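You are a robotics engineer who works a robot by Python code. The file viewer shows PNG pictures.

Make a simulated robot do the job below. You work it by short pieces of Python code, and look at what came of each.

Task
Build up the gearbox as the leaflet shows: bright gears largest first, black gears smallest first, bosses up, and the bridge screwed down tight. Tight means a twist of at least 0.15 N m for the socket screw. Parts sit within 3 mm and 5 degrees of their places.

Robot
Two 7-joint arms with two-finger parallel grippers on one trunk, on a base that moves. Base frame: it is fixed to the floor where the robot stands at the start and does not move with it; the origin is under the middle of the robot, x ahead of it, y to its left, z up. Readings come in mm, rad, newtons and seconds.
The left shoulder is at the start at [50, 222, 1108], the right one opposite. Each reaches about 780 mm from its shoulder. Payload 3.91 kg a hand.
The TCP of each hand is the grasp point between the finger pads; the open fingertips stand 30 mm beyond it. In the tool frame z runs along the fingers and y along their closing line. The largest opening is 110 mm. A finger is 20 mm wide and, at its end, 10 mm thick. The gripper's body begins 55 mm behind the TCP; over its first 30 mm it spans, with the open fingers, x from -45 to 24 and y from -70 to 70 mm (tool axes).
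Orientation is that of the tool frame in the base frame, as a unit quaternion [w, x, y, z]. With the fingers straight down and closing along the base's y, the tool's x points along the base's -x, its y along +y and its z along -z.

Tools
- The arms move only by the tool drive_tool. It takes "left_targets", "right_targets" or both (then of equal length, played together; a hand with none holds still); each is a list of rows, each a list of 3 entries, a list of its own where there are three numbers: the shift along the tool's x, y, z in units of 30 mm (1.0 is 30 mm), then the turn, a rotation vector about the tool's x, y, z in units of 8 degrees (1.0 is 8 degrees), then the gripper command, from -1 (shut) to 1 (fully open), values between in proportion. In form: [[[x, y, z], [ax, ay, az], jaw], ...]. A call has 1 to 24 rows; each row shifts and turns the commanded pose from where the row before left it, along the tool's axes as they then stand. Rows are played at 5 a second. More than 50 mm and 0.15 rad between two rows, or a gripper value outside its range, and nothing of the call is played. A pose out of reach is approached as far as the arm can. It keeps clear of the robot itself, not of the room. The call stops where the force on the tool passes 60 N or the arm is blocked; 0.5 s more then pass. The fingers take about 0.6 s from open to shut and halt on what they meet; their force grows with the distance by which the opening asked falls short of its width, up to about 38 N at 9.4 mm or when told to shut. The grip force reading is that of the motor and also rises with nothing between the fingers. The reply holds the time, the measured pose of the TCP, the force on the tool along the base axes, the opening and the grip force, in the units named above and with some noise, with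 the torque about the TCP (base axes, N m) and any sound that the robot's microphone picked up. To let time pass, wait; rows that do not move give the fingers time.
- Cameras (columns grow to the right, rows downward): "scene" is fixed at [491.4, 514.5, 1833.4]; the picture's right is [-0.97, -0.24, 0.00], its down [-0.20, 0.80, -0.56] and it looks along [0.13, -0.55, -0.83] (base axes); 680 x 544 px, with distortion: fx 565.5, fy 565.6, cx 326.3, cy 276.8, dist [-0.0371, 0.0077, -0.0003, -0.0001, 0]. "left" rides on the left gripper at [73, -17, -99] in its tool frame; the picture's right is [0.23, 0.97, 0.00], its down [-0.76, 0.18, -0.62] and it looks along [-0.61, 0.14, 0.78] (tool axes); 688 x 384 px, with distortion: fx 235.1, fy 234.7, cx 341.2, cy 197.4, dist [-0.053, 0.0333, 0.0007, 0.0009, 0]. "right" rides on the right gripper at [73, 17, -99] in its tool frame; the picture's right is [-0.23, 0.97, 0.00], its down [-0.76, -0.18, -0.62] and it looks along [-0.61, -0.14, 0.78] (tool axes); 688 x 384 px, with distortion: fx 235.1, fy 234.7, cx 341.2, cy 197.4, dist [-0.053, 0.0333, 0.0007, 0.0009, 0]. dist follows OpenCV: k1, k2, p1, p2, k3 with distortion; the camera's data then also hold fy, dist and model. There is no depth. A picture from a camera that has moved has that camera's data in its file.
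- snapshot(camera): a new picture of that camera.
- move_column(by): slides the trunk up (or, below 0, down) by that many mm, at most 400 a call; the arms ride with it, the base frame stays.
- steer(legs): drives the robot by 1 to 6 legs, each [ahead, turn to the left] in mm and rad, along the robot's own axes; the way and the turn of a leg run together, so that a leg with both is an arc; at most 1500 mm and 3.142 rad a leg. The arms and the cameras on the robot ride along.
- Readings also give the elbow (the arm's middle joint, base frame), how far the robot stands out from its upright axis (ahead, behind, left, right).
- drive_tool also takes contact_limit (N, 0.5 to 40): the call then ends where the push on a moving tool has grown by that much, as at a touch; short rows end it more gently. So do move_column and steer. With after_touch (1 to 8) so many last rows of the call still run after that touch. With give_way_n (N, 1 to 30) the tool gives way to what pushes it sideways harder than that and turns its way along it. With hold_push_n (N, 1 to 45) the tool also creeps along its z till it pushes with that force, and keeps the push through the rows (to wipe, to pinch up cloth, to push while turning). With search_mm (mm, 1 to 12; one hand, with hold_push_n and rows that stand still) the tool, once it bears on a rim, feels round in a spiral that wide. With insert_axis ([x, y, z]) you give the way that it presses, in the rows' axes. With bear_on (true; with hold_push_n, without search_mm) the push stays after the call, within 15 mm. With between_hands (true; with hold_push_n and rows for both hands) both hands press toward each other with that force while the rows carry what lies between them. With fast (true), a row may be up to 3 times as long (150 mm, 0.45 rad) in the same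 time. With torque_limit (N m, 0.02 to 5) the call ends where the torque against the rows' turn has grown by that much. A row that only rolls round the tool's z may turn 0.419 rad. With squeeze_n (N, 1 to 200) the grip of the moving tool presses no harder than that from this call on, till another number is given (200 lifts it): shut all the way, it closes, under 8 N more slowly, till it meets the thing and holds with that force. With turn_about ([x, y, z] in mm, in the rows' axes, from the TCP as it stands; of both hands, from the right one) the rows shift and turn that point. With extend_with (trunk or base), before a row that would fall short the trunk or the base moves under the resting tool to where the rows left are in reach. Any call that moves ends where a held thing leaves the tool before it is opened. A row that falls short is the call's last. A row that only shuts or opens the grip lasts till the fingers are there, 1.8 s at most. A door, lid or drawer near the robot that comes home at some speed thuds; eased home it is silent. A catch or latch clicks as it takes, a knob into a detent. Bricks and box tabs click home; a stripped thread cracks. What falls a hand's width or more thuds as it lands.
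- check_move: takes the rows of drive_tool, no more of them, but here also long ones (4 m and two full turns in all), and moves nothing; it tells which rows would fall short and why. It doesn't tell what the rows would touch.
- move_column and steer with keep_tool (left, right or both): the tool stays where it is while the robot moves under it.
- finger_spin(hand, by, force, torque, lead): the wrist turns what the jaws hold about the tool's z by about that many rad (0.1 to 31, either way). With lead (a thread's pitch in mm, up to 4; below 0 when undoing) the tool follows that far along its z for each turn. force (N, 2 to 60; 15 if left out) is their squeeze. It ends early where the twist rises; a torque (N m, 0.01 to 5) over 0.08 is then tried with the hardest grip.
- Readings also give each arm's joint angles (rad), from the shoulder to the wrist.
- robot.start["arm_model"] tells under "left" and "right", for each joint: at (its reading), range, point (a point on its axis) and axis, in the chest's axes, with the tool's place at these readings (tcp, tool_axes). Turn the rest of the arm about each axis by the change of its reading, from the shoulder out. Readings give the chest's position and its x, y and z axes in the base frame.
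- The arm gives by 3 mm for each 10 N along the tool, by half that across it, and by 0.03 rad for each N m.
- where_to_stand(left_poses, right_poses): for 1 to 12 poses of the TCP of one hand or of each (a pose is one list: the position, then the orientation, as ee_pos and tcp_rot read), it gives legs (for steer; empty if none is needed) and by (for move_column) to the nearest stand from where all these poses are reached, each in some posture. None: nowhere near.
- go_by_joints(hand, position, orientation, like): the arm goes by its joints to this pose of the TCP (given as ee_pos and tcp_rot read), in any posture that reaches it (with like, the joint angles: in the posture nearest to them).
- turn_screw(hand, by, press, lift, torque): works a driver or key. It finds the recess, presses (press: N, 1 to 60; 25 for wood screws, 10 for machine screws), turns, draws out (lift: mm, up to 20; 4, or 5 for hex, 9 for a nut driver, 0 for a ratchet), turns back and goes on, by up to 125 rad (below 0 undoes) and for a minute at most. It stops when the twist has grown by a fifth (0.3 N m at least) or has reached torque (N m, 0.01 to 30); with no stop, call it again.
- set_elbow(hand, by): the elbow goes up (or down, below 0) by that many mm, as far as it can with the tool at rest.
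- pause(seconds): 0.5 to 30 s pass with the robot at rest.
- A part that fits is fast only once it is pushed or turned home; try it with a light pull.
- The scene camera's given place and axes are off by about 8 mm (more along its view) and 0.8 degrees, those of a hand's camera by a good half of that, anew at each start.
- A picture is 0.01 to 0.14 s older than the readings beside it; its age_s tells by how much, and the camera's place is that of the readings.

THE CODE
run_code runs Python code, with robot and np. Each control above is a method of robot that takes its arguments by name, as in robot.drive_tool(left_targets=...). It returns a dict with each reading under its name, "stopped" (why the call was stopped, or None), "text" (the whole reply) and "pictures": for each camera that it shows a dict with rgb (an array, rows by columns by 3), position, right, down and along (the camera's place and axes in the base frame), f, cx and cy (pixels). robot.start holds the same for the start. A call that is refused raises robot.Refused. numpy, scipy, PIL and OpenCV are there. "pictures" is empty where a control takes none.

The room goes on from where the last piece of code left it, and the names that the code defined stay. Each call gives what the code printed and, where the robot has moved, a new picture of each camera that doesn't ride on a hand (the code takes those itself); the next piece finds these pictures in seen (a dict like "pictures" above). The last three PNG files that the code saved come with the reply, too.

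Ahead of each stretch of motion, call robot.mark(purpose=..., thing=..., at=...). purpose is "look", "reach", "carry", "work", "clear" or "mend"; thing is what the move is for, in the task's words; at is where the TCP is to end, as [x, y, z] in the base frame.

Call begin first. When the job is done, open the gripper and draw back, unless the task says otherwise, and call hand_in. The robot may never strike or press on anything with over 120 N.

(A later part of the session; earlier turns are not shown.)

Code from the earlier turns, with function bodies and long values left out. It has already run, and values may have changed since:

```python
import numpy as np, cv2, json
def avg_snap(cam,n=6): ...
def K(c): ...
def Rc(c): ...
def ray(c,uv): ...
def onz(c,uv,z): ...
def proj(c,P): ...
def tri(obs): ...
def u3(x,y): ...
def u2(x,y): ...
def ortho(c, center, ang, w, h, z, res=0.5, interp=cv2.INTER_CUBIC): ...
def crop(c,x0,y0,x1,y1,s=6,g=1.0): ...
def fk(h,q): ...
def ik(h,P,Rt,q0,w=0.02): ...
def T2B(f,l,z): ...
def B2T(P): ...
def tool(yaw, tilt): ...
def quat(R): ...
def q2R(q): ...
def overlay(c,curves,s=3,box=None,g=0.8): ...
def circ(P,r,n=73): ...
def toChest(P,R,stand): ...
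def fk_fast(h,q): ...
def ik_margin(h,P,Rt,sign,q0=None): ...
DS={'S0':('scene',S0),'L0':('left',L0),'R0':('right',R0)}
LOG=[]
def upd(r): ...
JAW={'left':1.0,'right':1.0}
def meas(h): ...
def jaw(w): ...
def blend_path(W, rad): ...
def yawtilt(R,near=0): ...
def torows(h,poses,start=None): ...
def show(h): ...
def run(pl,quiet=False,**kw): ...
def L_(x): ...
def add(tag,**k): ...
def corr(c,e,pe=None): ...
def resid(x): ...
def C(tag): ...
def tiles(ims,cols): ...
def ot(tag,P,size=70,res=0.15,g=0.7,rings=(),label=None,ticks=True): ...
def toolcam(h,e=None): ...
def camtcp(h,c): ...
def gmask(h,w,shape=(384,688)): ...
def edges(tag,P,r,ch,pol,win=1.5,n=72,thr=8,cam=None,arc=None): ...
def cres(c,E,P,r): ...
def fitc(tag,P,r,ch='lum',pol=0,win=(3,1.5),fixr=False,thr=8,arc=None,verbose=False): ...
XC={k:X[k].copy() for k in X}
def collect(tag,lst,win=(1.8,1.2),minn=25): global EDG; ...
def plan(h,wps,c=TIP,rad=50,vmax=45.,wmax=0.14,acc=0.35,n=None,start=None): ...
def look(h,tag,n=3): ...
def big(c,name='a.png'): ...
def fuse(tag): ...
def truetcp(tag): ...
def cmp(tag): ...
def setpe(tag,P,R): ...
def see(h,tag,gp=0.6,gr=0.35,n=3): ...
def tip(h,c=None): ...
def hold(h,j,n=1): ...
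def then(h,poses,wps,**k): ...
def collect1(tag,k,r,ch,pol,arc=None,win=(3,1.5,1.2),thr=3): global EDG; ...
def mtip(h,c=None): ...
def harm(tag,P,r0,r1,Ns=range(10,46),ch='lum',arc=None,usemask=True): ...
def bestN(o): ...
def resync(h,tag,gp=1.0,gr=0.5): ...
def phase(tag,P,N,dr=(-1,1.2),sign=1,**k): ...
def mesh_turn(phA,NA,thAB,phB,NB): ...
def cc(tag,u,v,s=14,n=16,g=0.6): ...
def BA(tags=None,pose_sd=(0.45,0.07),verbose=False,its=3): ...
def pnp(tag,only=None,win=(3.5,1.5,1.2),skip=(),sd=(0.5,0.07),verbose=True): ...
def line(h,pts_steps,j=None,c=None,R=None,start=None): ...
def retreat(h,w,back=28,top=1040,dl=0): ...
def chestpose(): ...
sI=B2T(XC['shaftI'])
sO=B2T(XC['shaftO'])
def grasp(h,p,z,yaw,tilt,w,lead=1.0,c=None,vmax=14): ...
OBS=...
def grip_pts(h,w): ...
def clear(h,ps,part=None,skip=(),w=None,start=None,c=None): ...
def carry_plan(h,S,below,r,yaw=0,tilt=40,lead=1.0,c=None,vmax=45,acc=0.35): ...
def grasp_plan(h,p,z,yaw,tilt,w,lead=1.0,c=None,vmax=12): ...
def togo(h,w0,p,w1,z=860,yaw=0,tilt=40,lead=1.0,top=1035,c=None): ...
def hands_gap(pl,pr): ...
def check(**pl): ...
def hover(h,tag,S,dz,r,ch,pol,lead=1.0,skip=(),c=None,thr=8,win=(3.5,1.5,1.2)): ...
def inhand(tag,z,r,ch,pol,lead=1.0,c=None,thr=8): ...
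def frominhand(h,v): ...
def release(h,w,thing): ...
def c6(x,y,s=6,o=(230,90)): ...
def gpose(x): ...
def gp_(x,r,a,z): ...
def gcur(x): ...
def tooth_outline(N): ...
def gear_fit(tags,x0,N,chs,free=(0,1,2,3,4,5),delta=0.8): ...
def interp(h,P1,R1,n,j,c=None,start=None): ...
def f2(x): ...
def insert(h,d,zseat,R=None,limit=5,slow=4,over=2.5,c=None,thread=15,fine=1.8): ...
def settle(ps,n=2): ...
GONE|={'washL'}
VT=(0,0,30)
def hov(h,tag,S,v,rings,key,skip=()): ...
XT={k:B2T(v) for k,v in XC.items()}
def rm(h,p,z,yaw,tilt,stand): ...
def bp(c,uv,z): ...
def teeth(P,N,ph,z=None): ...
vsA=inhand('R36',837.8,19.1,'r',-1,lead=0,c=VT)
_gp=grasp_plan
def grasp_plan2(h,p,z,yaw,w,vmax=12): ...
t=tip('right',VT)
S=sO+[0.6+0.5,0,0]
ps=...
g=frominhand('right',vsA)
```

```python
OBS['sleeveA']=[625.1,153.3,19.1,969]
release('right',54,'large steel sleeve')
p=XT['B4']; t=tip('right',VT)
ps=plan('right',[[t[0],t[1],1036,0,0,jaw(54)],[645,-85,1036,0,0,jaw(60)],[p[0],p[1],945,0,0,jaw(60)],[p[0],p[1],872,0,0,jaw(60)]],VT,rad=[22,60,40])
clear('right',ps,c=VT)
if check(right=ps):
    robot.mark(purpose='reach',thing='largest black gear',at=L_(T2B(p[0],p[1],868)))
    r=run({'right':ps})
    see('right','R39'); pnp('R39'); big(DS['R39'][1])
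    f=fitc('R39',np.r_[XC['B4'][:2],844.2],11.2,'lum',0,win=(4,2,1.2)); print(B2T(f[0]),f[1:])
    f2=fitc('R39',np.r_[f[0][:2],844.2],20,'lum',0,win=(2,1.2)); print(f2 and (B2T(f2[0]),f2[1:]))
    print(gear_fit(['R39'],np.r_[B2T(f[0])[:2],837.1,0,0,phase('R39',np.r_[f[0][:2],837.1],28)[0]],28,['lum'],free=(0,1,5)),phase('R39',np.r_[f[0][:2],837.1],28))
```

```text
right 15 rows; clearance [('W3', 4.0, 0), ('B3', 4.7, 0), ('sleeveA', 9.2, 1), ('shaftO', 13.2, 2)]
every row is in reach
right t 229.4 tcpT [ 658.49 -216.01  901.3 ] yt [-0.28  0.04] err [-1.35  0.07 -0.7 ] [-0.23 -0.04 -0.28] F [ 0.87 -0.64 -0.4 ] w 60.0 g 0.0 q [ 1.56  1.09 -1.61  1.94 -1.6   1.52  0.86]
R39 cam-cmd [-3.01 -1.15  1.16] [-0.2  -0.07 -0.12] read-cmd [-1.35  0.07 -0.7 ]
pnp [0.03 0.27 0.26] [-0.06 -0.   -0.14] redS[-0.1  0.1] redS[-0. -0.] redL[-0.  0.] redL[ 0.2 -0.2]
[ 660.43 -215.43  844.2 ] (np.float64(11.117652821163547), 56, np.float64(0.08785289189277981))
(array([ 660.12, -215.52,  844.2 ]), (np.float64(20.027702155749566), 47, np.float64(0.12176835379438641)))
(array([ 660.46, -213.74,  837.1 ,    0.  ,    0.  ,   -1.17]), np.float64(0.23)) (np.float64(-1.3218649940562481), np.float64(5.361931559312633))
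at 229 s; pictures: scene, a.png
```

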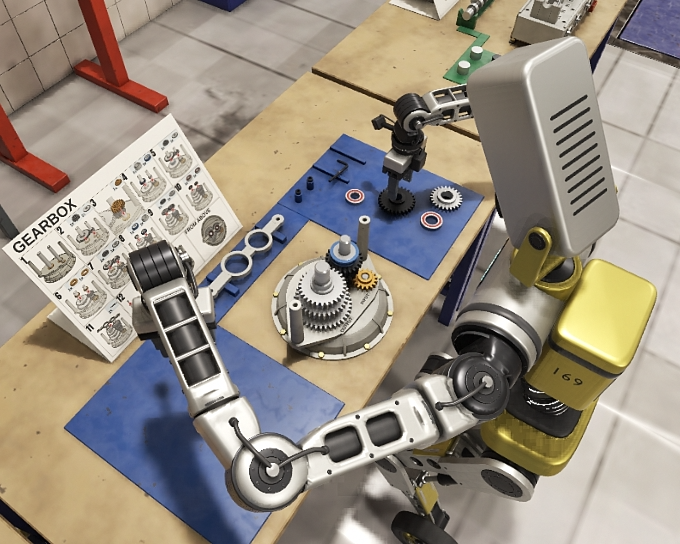

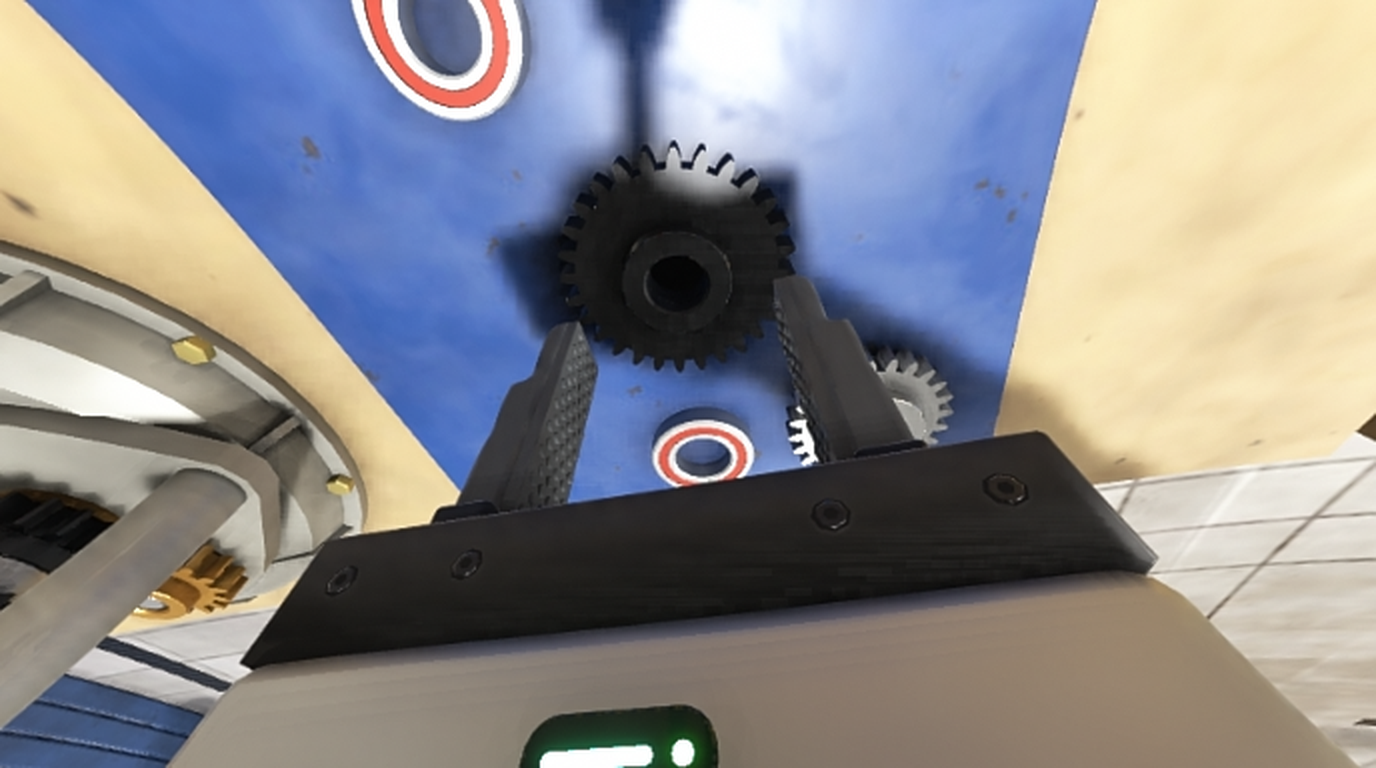

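```python
p=np.array([660.3,-215.5])
ps=grasp_plan2('right',p,838.3,0,60)
r=run({'right':ps})
see('right','R40'); pnp('R40')
vB4=inhand('R40',844.2,11.1,'lum',0,lead=0,c=VT,thr=4); print(vB4,tip('right',VT))
v2=inhand('R40',844.2,20,'lum',0,lead=0,c=VT,thr=4); print(v2)
g=frominhand('right',vB4)
overlay(C('R40'),[(circ(T2B(*g),20),(255,0,0)),(circ(T2B(*g),11.1),(0,255,0))],5,(220,70,460,260),.5).save('a.png')
```

```text
right t 232.1 tcpT [ 660.92 -215.66  868.1 ] yt [0.19 0.15] err [ 0.62 -0.16 -0.2 ] [-0.21 -0.15  0.19] F [ 0.2  -0.25  0.  ] w 40.0 g 30.8 q [ 1.49  1.07 -1.64  1.93 -1.66  1.45  0.85]
R40 cam-cmd [-1.4  -1.58  0.25] [-0.22 -0.14  0.33] read-cmd [ 0.62 -0.16 -0.2 ]
pnp [-0.18  0.29  0.16] [-0.07 -0.03  0.08] redS[-0.1  0.1] redS[ 0.1 -0.1]
in hand [ 0.76 -0.21  5.8 ] [11.11 72.    0.12]
[ 0.77  0.23 24.2 ] [ 660.   -216.01  838.4 ]
in hand [ 0.34 -0.27  5.8 ] [19.95 42.    0.2 ]
[ 0.35  0.28 24.2 ]
at 232 s; pictures: scene, a.png
```

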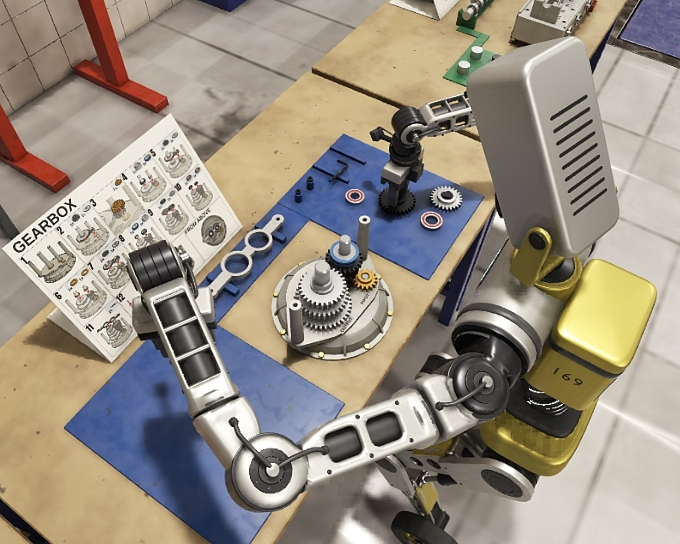

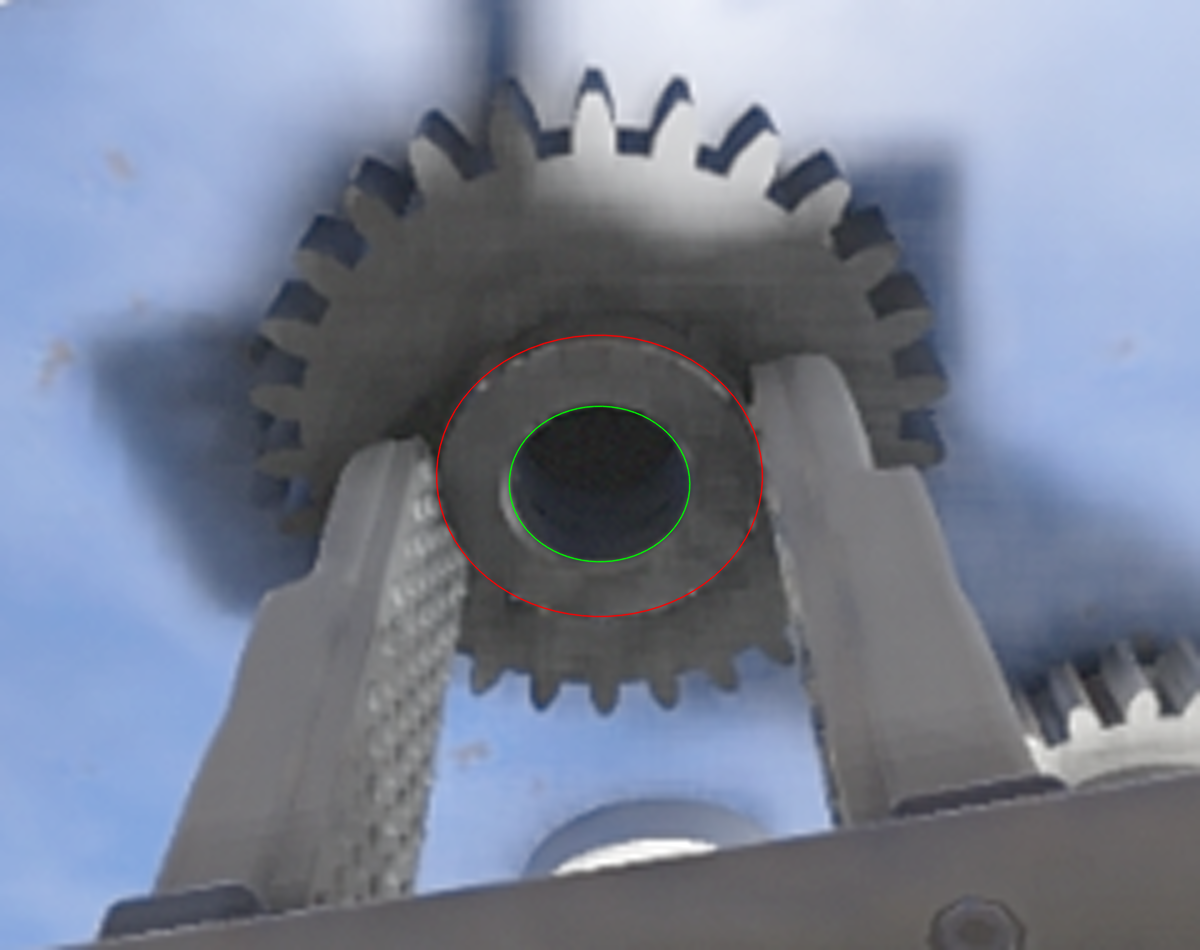

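```python
vB4=(vB4+v2)/2
GONE.add('B4') if isinstance(GONE,set) else GONE.append('B4')
ps=settle(carry_plan('right',sI,14.3,45,yaw=0,tilt=0,lead=0.5,c=VT,vmax=36,acc=0.28),2)
clear('right',ps,part=(45,-14.3),w=40,c=VT)
if check(right=ps):
    robot.mark(purpose='carry',thing='largest black gear',at=L_(T2B(sI[0],sI[1],1013)))
    r=run({'right':ps})
    if not r['stopped']:
        d,G=hov('right','R41',sI,vB4,[20,11.1],'B4')
        f=fitc('R41',G,20,'lum',0,win=(2,1.5,1.2),thr=4); print(f and (B2T(f[0]),f[1:]))
```

```text
right 18 rows; clearance [('part-shaftI', 7.0, 15), ('part-shaftO', 19.5, 15), ('shaftI', 21.3, 15), ('part-postR', 23.0, 15)]
every row is in reach
STOPPED: stopped in row 10 (right hand): the held thing left the tool; the commanded pose is now the measured one
right t 234.5 tcpT [ 648.49 -112.81 1071.7 ] yt [-0.04  0.13] err [0. 0. 0.] [0. 0. 0.] F [ 0.76 -0.04 -0.2 ] w 8.2 g 0.0 q [ 1.91  0.75 -1.47  1.85 -1.24  1.81  1.14]
at 235 s; pictures: scene
```

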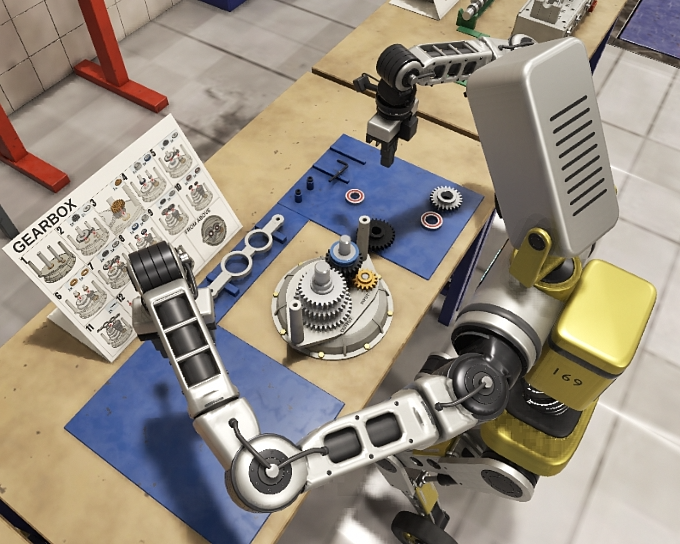

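```python
print(LOG[-1]['text'])
see('right','R42'); pnp('R42'); big(DS['R42'][1],'a.png')
look('scene','S7',2)
tiles([crop(DS['S6'][1],260,130,500,370,4,.7),crop(DS['S7'][1],260,130,500,370,4,.7)],2).save('b.png')
```

```text
time_s: 234.5
left_ee_pos: [802.2, 153.5, 1057.4]
left_tcp_rot: [0.002, 0.843, -0.538, 0.002]
left_contact_force: [0.2, 0.2, 0.3]
left_torque: [0.02, -0.02, -0.03]
left_gripper_width: 62.2
left_grip_force: 0.0
left_joint angles: [1.881, 1.079, -1.541, 1.543, -1.422, 1.874, -0.297]
left_elbow: [605.4, 341.9, 1155.3]
right_ee_pos: [570.8, -327.8, 1071.7]
right_tcp_rot: [0.001, 0.985, -0.174, 0.001]
right_contact_force: [0.7, -0.3, -0.2]
right_torque: [-0.03, 0.04, -0.03]
right_gripper_width: 8.2
right_grip_force: 0.0
right_joint angles: [1.906, 0.754, -1.471, 1.848, -1.243, 1.815, 1.143]
right_elbow: [362.3, -511.7, 1185.1]
right joints allow a turn about the tool's z of: [1.92, -4.189]
trunk travel left (down, up): [-350.0, 132.0]
robot x, y, heading: [250.9, -31.3, -0.352]
stands out: [541.0, 293.0, 534.0, 475.0]
chest position: [252.7, -33.4, 1108.7]
chest axes: [[0.9392, -0.3434, 0.0001], [0.3434, 0.9392, 0.0009], [-0.0004, -0.0009, 1.0]]
heard: thud
stopped in row 10 (right hand): the held thing left the tool; the commanded pose is now the measured one
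R42 cam-cmd [-0.63  2.17 -0.85] [0.04 0.03 0.08] read-cmd [0. 0. 0.]
pnp [-0.84  2.33  0.19] [-0.07 -0.06  0.08] postR[0.2 0.1] postR[ 0.3 -0.5] shaftO[-0.2  0.6] redL[-0.4  0.1] redL[-0.5  0. ] W4[-0.7 -0.1]
at 235 s; pictures: a.png, b.png
```

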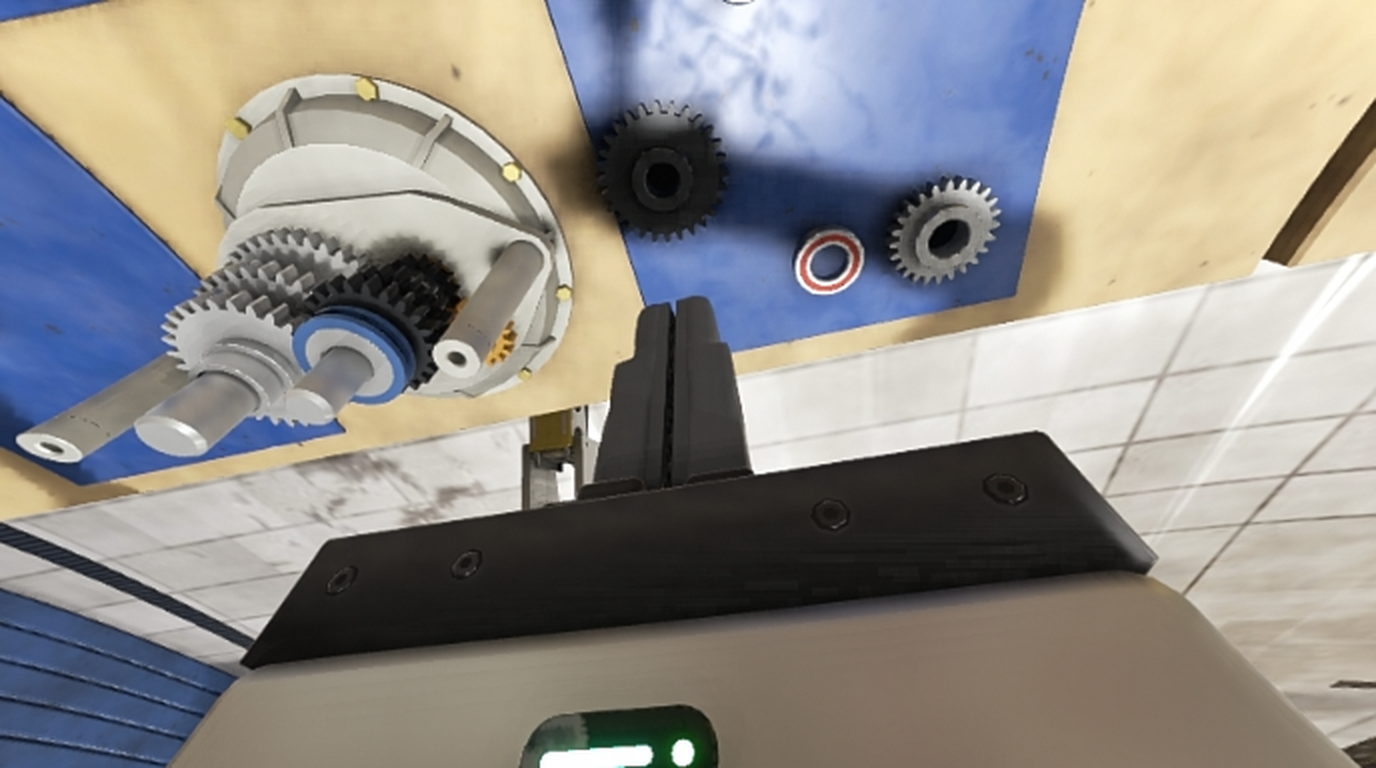

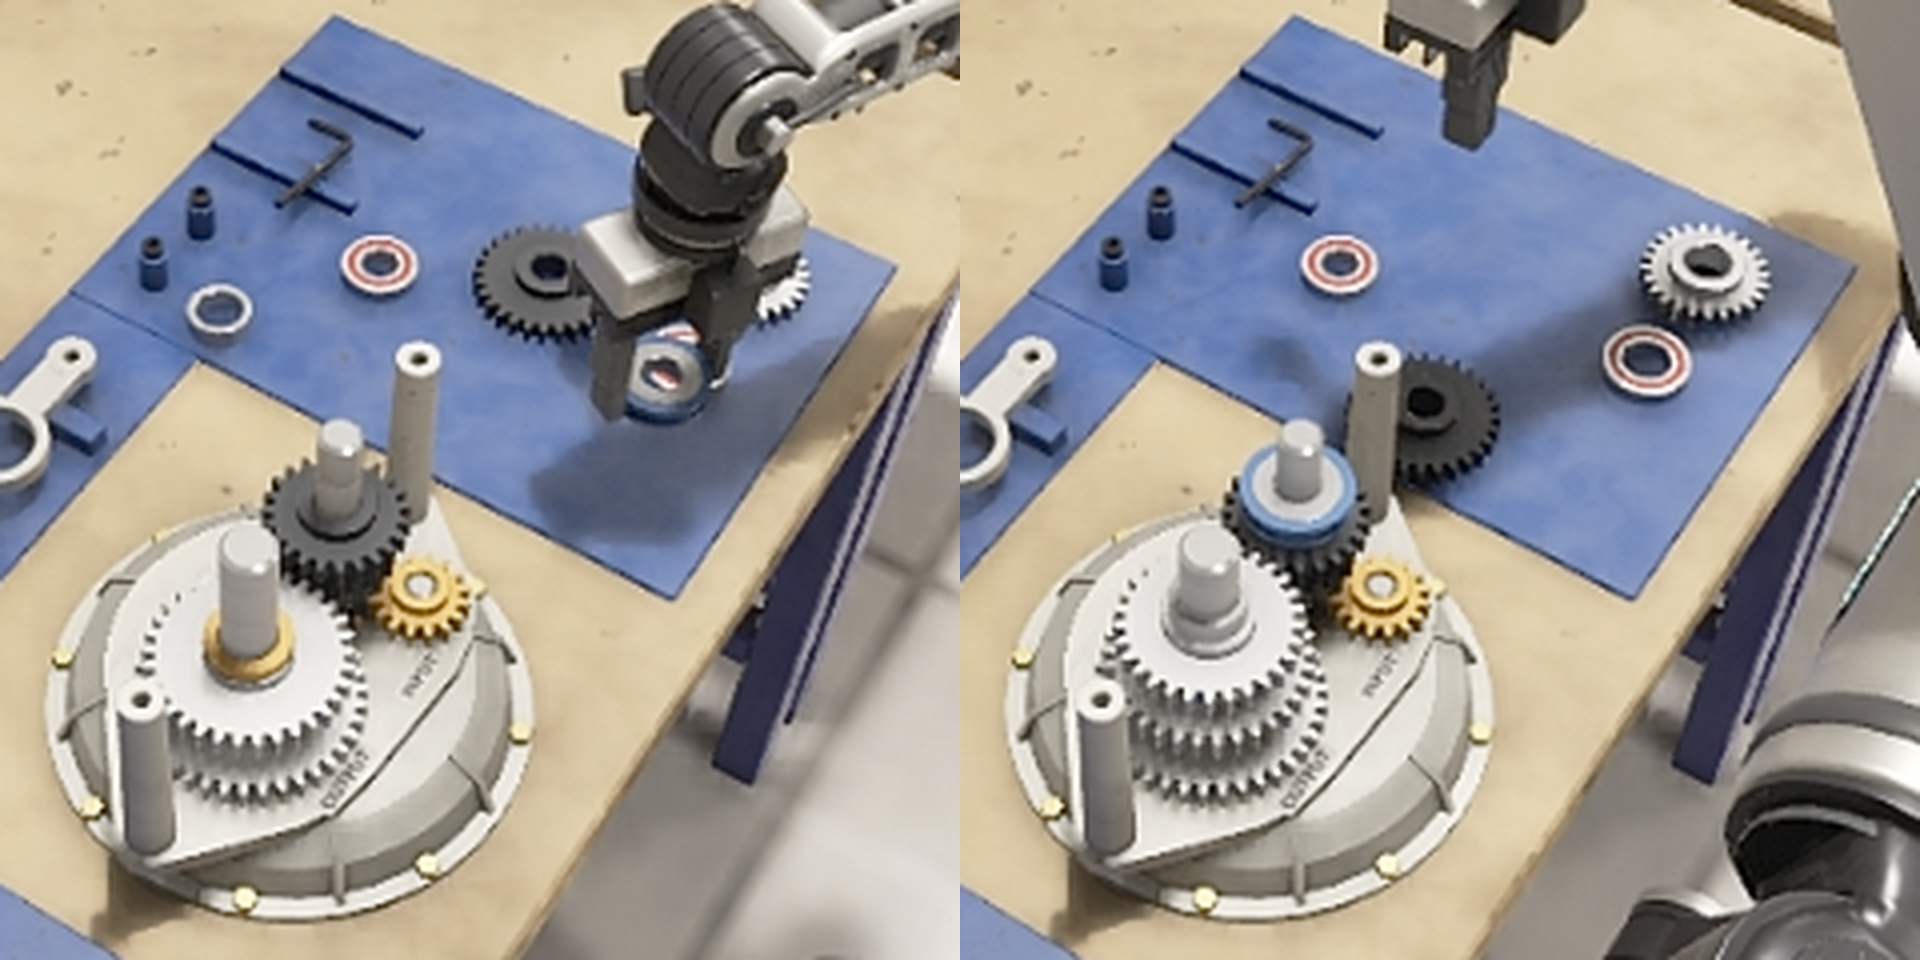

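```python
c=C('R42'); p0=bp(c,(662/2,179/2),844.2); print(p0)
f=fitc('R42',T2B(*p0),11.1,'lum',0,win=(3,1.5,1.2),thr=4); print(B2T(f[0]),f[1:])
f2=fitc('R42',f[0],20,'lum',0,win=(2,1.2),thr=4); print(f2 and (B2T(f2[0]),f2[1:]))
pB4=B2T(f[0])
for y in (0,-15,15,-60,-90):
    ps=plan('right',[[pB4[0],pB4[1],950,y,0,jaw(58)],[pB4[0],pB4[1],838.3,y,0,jaw(58)]],VT,rad=30)
    print(y,end=' '); clear('right',ps,c=VT)
```

```text
[647.76 -97.98 844.2 ]
[647.34 -97.91 844.2 ] (np.float64(11.304697438147588), 72, np.float64(0.10044133098648339))
(array([647.4 , -97.47, 844.2 ]), (np.float64(19.895240829653744), 68, np.float64(0.10843990812456822)))
0 right 7 rows; clearance [('postR', 32.4, 3), ('base', 52.3, 6), ('idler', 69.7, 4), ('B3', 78.1, 3)]
-15 right 7 rows; clearance [('postR', 22.4, 3), ('base', 52.3, 6), ('idler', 64.7, 5), ('B3', 68.1, 3)]
15 right 7 rows; clearance [('postR', 35.9, 3), ('base', 52.3, 6), ('B3', 77.1, 3), ('idler', 79.4, 4)]
-60 right 12 rows; clearance [('postR', 21.8, 10), ('base', 52.3, 11), ('B3', 67.3, 9), ('B2', 73.3, 10)]
-90 right 16 rows; clearance [('postR', 24.5, 14), ('base', 56.9, 15), ('B3', 70.7, 13), ('B2', 76.7, 14)]
at 235 s; pictures: none, as the robot has not moved
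```

```python
robot.mark(purpose='mend',thing='largest black gear',at=L_(T2B(pB4[0],pB4[1],868)))
ps=plan('right',[[pB4[0],pB4[1]-2,980,0,0,jaw(58)],[pB4[0],pB4[1],866,0,0,jaw(58)]],VT,rad=30,vmax=35)
r=run({'right':ps},squeeze_n=200)
see('right','R43'); pnp('R43'); big(DS['R43'][1])
f=fitc('R43',T2B(*pB4),11.1,'lum',0,win=(3,1.5,1.2),thr=4); print(B2T(f[0]),f[1:])
f2=fitc('R43',f[0],20,'lum',0,win=(2,1.2),thr=4); print(f2 and (B2T(f2[0]),f2[1:]))
```

```text
right t 236.7 tcpT [647.62 -97.27 894.9 ] yt [-0.04  0.11] err [ 0.29  0.65 -1.1 ] [ 0.02 -0.11 -0.04] F [-0.32 -0.86 -0.7 ] w 58.2 g 0.0 q [ 1.57  0.77 -1.65  1.98 -1.61  1.5   1.2 ]
R43 cam-cmd [ 0.82 -2.05 -0.28] [ 0.04 -0.23  0.09] read-cmd [ 0.29  0.65 -1.1 ]
pnp [ 0.5  -0.13 -0.15] [-0.04 -0.07  0.01] redL[-0.3 -0.1] redL[-0.1 -0. ] W4[0.1 0.2]
[647.96 -97.33 844.2 ] (np.float64(11.11228512198634), 65, np.float64(0.09749210026257348))
(array([647.71, -97.44, 844.2 ]), (np.float64(19.98153455365123), 64, np.float64(0.20268299706248744)))
at 237 s; pictures: scene, a.png
```

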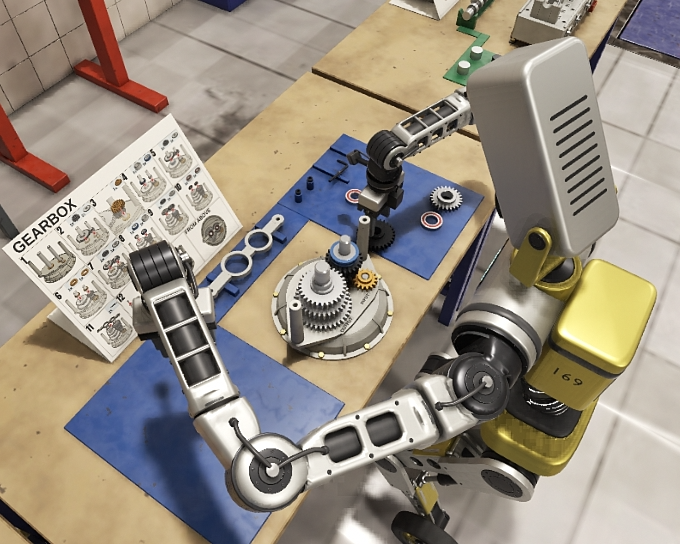

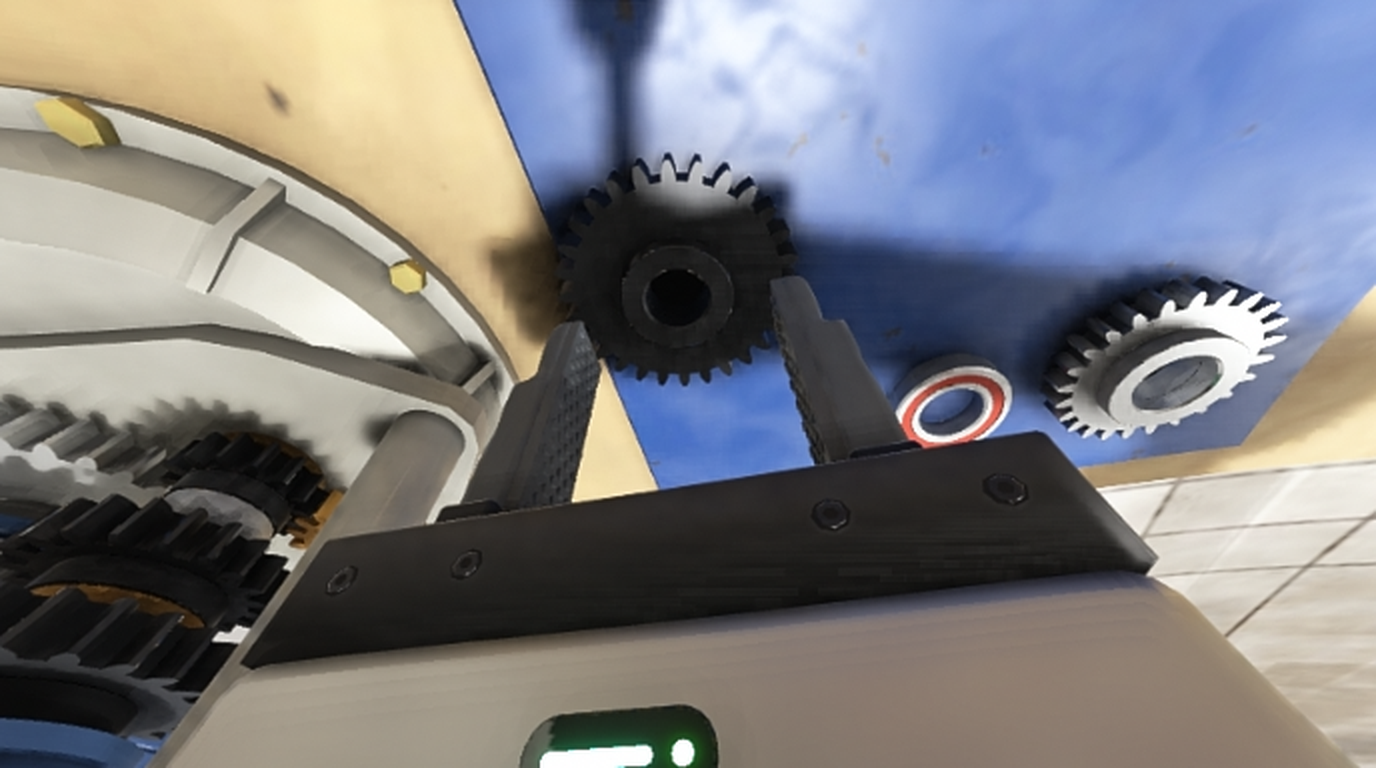

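```python
ps=grasp_plan2('right',[647.8,-97.4],837.5,0,58,vmax=11)
r=run({'right':ps})
see('right','R44'); pnp('R44')
v1=inhand('R44',844.2,11.1,'lum',0,lead=0,c=VT,thr=4); v2=inhand('R44',844.2,20,'lum',0,lead=0,c=VT,thr=4); vB4=(v1+v2)/2; print(vB4,tip('right',VT))
g=frominhand('right',vB4)
overlay(C('R44'),[(circ(T2B(*g),20),(255,0,0)),(circ(T2B(*g),11.1),(0,255,0))],5,(220,70,460,260),.5).save('a.png')
```

```text
right t 238.7 tcpT [648.35 -97.21 868.1 ] yt [-0.15  0.  ] err [0.55 0.19 0.6 ] [ 0.    0.   -0.15] F [ 0.44 -0.05 -0.1 ] w 38.6 g 37.9 q [ 1.52  0.76 -1.69  1.96 -1.67  1.44  1.21]
R44 cam-cmd [-0.88 -0.9   0.04] [-0.05 -0.04 -0.01] read-cmd [0.55 0.19 0.6 ]
pnp [-0.05 -0.1   0.07] [-0.01 -0.   -0.03] 
in hand [-0.   -0.14  6.44] [11.14 70.    0.1 ]
in hand [-0.29 -0.16  6.44] [20.08 31.    0.1 ]
[-0.15  0.15 23.56] [647.67 -97.69 837.76]
at 239 s; pictures: scene, a.png
```

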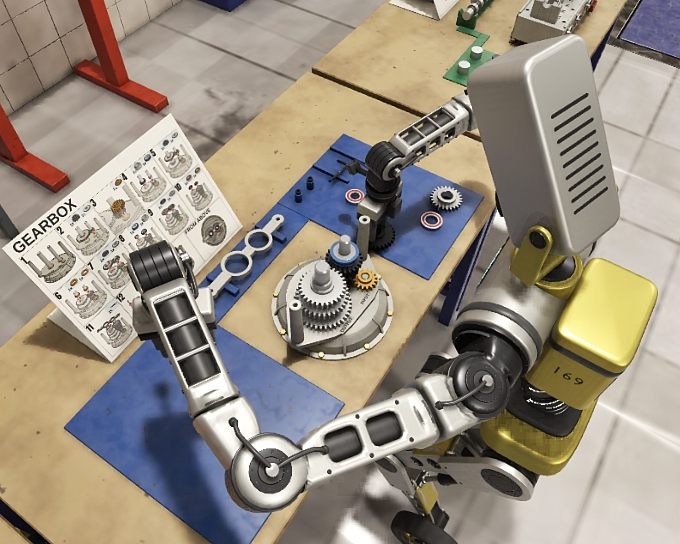

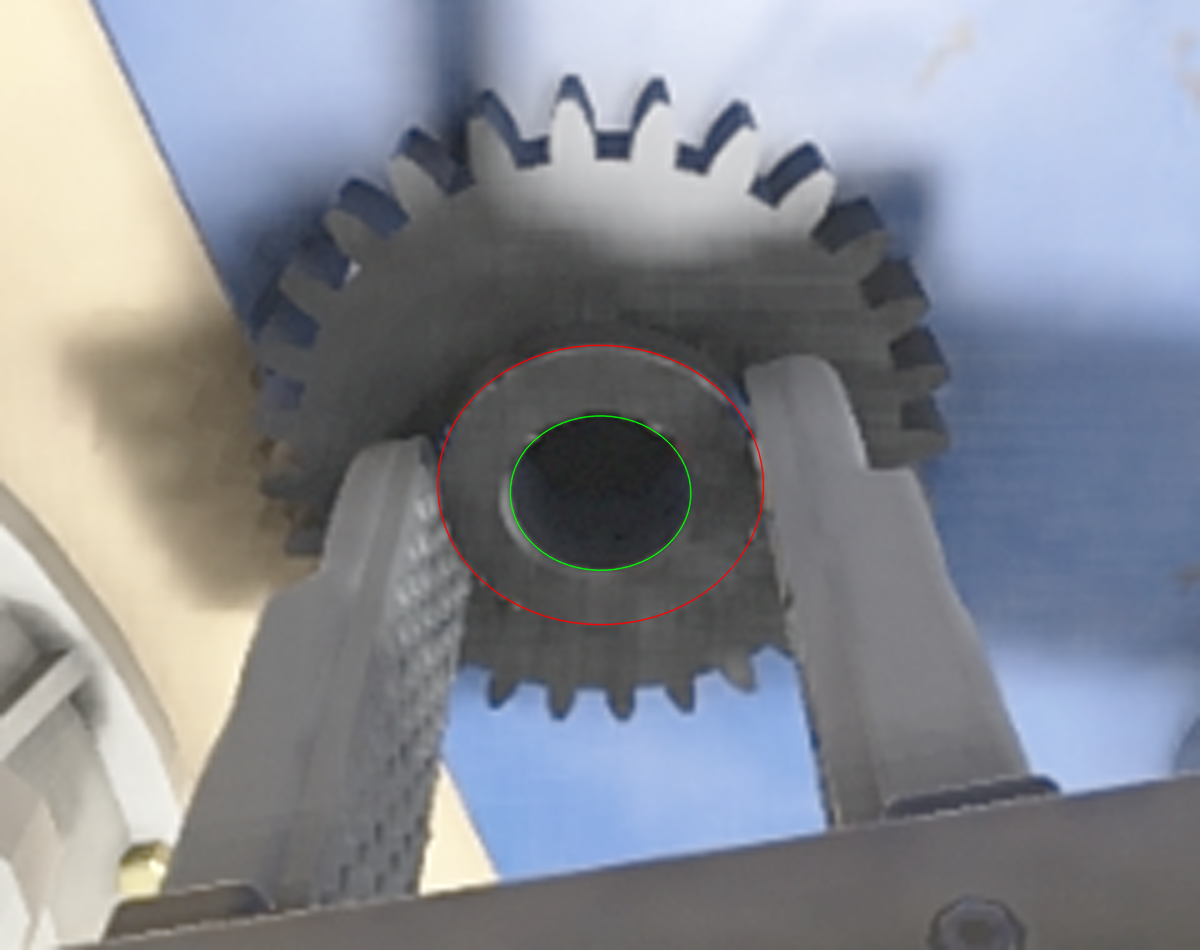

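```python
robot.mark(purpose='carry',thing='largest black gear',at=L_(T2B(sI[0],sI[1],1013)))
t=tip('right',VT)
r=run({'right':plan('right',[[t[0],t[1],t[2]+30,0,0,-1]],VT,vmax=7,acc=0.3)})
if not r['stopped']:
    see('right','R45'); pnp('R45')
    g=frominhand('right',vB4)
    for rr in (11.1,20):
        f=fitc('R45',T2B(*g),rr,'lum',0,win=(2,1.5,1.2),thr=4); print(g,f and (B2T(f[0]),f[1:]))
    tiles([crop(DS[k][1],250,70,430,230,5,.5) for k in ('R44','R45')],2).save('a.png')
```

```text
right t 240.3 tcpT [647.57 -96.54 899.5 ] yt [-0.04  0.11] err [-0.1   1.15  1.74] [ 0.02 -0.11 -0.04] F [ 0.24 -0.66 -5.  ] w 38.6 g 37.7 q [ 1.57  0.77 -1.65  1.97 -1.6   1.5   1.21]
R45 cam-cmd [-1.61 -0.7   0.48] [-0.01  0.11  0.02] read-cmd [-0.1   1.15  1.74]
pnp [ 0.26  0.28 -0.36] [ 0.01 -0.07 -0.  ] redL[-0.1 -0. ] redL[-0.1 -0. ]
[647.42 -97.34 874.43] (array([647.51, -97.34, 874.43]), (np.float64(11.1269166598746), 63, np.float64(0.13111095233262993)))
[647.42 -97.34 874.43] (array([647.29, -97.33, 874.43]), (np.float64(20.025381095458837), 38, np.float64(0.10616428273345613)))
at 240 s; pictures: scene, a.png
```

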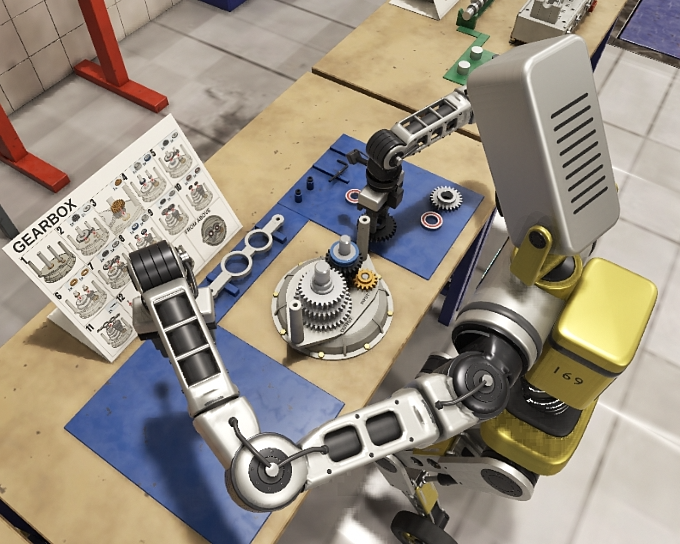

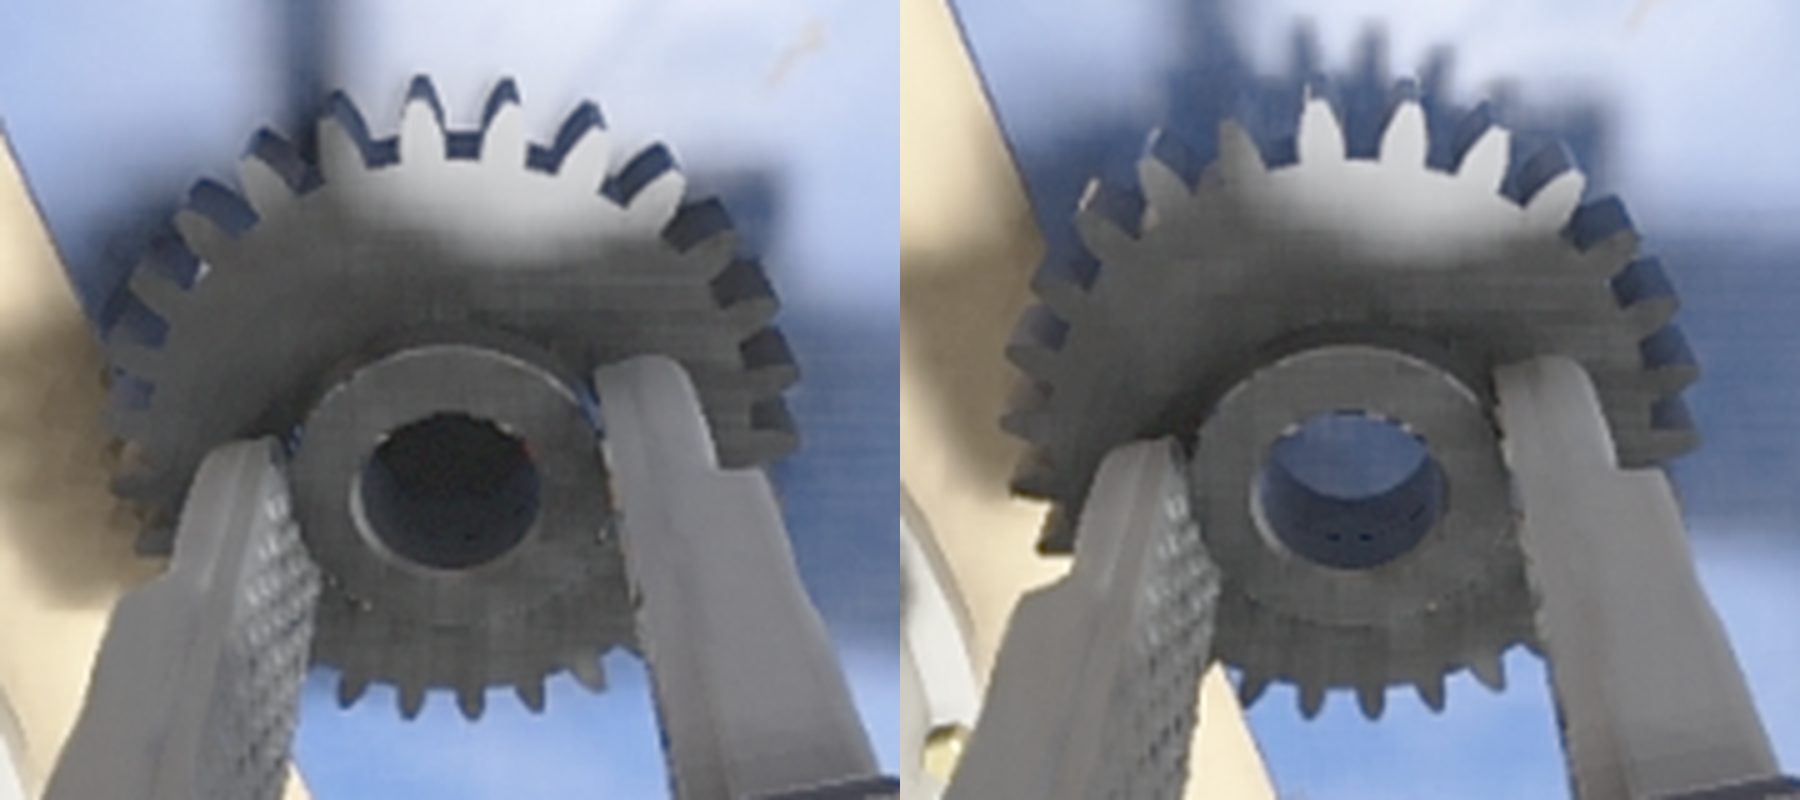

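```python
t=tip('right',VT); S=sI+[0.2,0,0]
ps=settle(plan('right',[[t[0],t[1],1042,0,0,-1],[S[0],S[1],1044,0,0,-1],[S[0],S[1],1028,0,0,-1]],VT,rad=[50,14],vmax=28,acc=0.25),2)
clear('right',ps,part=(45,-13.8),w=39,c=VT)
r=run({'right':ps})
if not r['stopped']:
    d,G=hov('right','R46',sI,vB4,[20,11.1],'B4')
    f=fitc('R46',G,20,'lum',0,win=(2,1.5,1.2),thr=4); print(f and (B2T(f[0]),f[1:]))
```

```text
right 18 rows; clearance [('part-shaftI', 7.0, 15), ('part-shaftO', 19.5, 15), ('shaftI', 20.8, 15), ('part-postR', 23.0, 15)]
STOPPED: stopped in row 8 (right hand): the held thing left the tool; the commanded pose is now the measured one
right t 242.3 tcpT [ 647.69  -96.28 1031.  ] yt [-0.04  0.21] err [0. 0. 0.] [0. 0. 0.] F [-0.09 -0.03 -0.9 ] w 0.2 g 28.0 q [ 1.82  0.74 -1.49  1.9  -1.32  1.74  1.19]
at 242 s; pictures: scene
```

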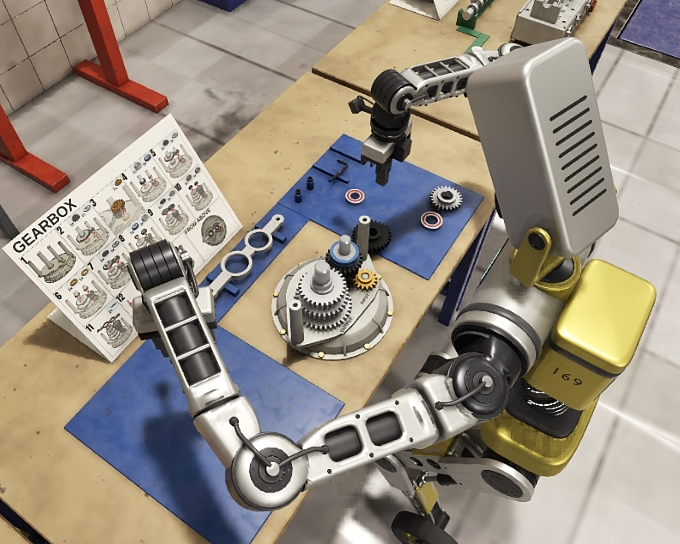

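```python
print(LOG[-1]['text'])
prev=None
for l in LOG:
    if 'right_ee_pos' not in l: continue
    if prev is not None:
        for h in ('left','right'):
            dz=l[h+'_ee_pos'][2]-prev[h+'_ee_pos'][2]
            if prev[h+'_grip_force']>10 and dz>15:
                print(h,prev['time_s'],'->',l['time_s'],'z',prev[h+'_ee_pos'][2],l[h+'_ee_pos'][2],'chest',prev['chest position'][2],l['chest position'][2],'w',prev[h+'_gripper_width'],l[h+'_gripper_width'],'g',prev[h+'_grip_force'],l[h+'_grip_force'],'Fz',l[h+'_contact_force'][2],(l.get('stopped') or '')[:60])
    prev=l
see('right','R47'); pnp('R47'); big(DS['R47'][1],'a.png')
print([k for k in robot.start.keys()])
```

```text
time_s: 242.3
left_ee_pos: [802.1, 154.1, 1056.6]
left_tcp_rot: [0.003, 0.843, -0.538, 0.0]
left_contact_force: [-0.5, -0.3, -0.1]
left_torque: [0.0, -0.01, 0.0]
left_gripper_width: 62.2
left_grip_force: 0.0
left_joint angles: [1.883, 1.079, -1.541, 1.541, -1.422, 1.878, -0.297]
left_elbow: [605.3, 346.0, 1157.1]
right_ee_pos: [575.7, -312.0, 1031.0]
right_tcp_rot: [-0.001, 0.985, -0.174, 0.002]
right_contact_force: [-0.1, 0.0, -0.9]
right_torque: [0.03, 0.01, 0.01]
right_gripper_width: 0.2
right_grip_force: 28.0
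right_joint angles: [1.817, 0.738, -1.489, 1.902, -1.318, 1.74, 1.192]
right_elbow: [373.5, -510.0, 1163.7]
right joints allow a turn about the tool's z of: [1.92, -4.189]
trunk travel left (down, up): [-349.0, 133.0]
robot x, y, heading: [251.0, -31.2, -0.352]
stands out: [541.0, 293.0, 534.0, 469.0]
chest position: [253.5, -32.7, 1107.5]
chest axes: [[0.9392, -0.3433, -0.0001], [0.3433, 0.9392, 0.0005], [-0.0001, -0.0005, 1.0]]
heard: thud
stopped in row 8 (right hand): the held thing left the tool; the commanded pose is now the measured one
left 12.5 -> 15.8 z 864.4 1056.3 chest 1103.6 1105.5 w 32.5 32.5 g 38.0 37.6 Fz -1.1 
left 33.1 -> 34.6 z 866.4 895.8 chest 1108.0 1106.9 w 45.0 45.0 g 38.2 38.3 Fz -9.9 
left 34.6 -> 38.3 z 895.8 1058.6 chest 1106.9 1107.9 w 45.0 44.9 g 38.3 37.1 Fz -9.0 
right 56.8 -> 58.5 z 866.8 1044.3 chest 1109.2 1109.2 w 29.1 29.1 g 37.5 37.7 Fz -1.0 
left 72.8 -> 76.2 z 857.7 1049.5 chest 1110.6 1107.9 w 51.5 51.5 g 37.9 38.3 Fz -1.5 
right 83.1 -> 86.4 z 856.5 1044.5 chest 1108.8 1106.9 w 30.7 30.7 g 37.6 38.3 Fz -0.9 
right 98.4 -> 101.0 z 867.2 1055.3 chest 1107.4 1109.8 w 39.2 39.2 g 37.9 37.7 Fz -2.7 
left 107.4 -> 110.9 z 867.2 1056.0 chest 1109.9 1108.7 w 46.1 46.1 g 37.7 38.0 Fz -7.6 
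right 130.8 -> 132.6 z 855.3 1051.0 chest 1110.7 1115.8 w 36.7 0.0 g 38.2 28.1 Fz 0.7 stopped in row 8 (right hand): the held thing left the tool;
left 139.1 -> 142.4 z 855.1 1064.5 chest 1106.4 1108.6 w 42.0 42.0 g 22.0 22.5 Fz -1.2 
right 139.1 -> 142.4 z 854.2 1047.5 chest 1106.4 1108.6 w 36.2 36.2 g 22.2 22.2 Fz -0.9 
left 164.8 -> 169.1 z 868.3 1059.5 chest 1106.1 1107.0 w 39.7 39.7 g 29.8 30.3 Fz -3.2 
right 176.0 -> 178.1 z 855.0 923.1 chest 1107.1 1108.2 w 55.8 12.7 g 23.3 0.1 Fz 0.5 stopped in row 9 (right hand): the held thing left the tool;
right 181.5 -> 183.1 z 855.3 914.4 chest 1108.2 1116.9 w 55.5 55.5 g 29.6 29.8 Fz -2.2 
left 187.1 -> 191.8 z 867.4 1059.0 chest 1117.4 1107.3 w 44.8 44.2 g 30.9 29.6 Fz -5.4 
right 201.7 -> 205.7 z 914.3 1044.9 chest 1107.4 1111.0 w 55.5 55.5 g 29.6 30.1 Fz -2.7 
right 216.7 -> 220.5 z 855.4 1045.4 chest 1111.0 1108.3 w 36.8 36.8 g 30.2 29.3 Fz -1.1 
right 232.1 -> 234.5 z 868.1 1071.7 chest 1108.4 1108.7 w 40.0 8.2 g 30.8 0.0 Fz -0.2 stopped in row 10 (right hand): the held thing left the tool
right 238.7 -> 240.3 z 868.1 899.5 chest 1112.9 1112.9 w 38.6 38.6 g 37.9 37.7 Fz -5.0 
right 240.3 -> 242.3 z 899.5 1031.0 chest 1112.9 1107.5 w 38.6 0.2 g 37.7 28.0 Fz -0.9 stopped in row 8 (right hand): the held thing left the tool;
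R47 cam-cmd [-1.01 -1.25 -0.86] [-0.02 -0.03  0.  ] read-cmd [0. 0. 0.]
pnp [ 0.3  -0.19 -0.59] [-0.02 -0.06  0.01] postR[-0.2  0.3] postR[ 0.2 -0.3] redL[-0.1 -0.1] redL[-0.2 -0. ]
['stopped', 'text', 'time_s', 'left_ee_pos', 'left_tcp_rot', 'left_contact_force', 'left_torque', 'left_gripper_width', 'left_grip_force', 'left_joint angles', 'left_elbow', 'right_ee_pos', 'right_tcp_rot', 'right_contact_force', 'right_torque', 'right_gripper_width', 'right_grip_force', 'right_joint angles', 'right_elbow', 'trunk travel left (down, up)', 'robot x, y, heading', 'stands out', 'chest position', 'chest axes', 'pictures', 'arm_model']
at 242 s; pictures: a.png
```

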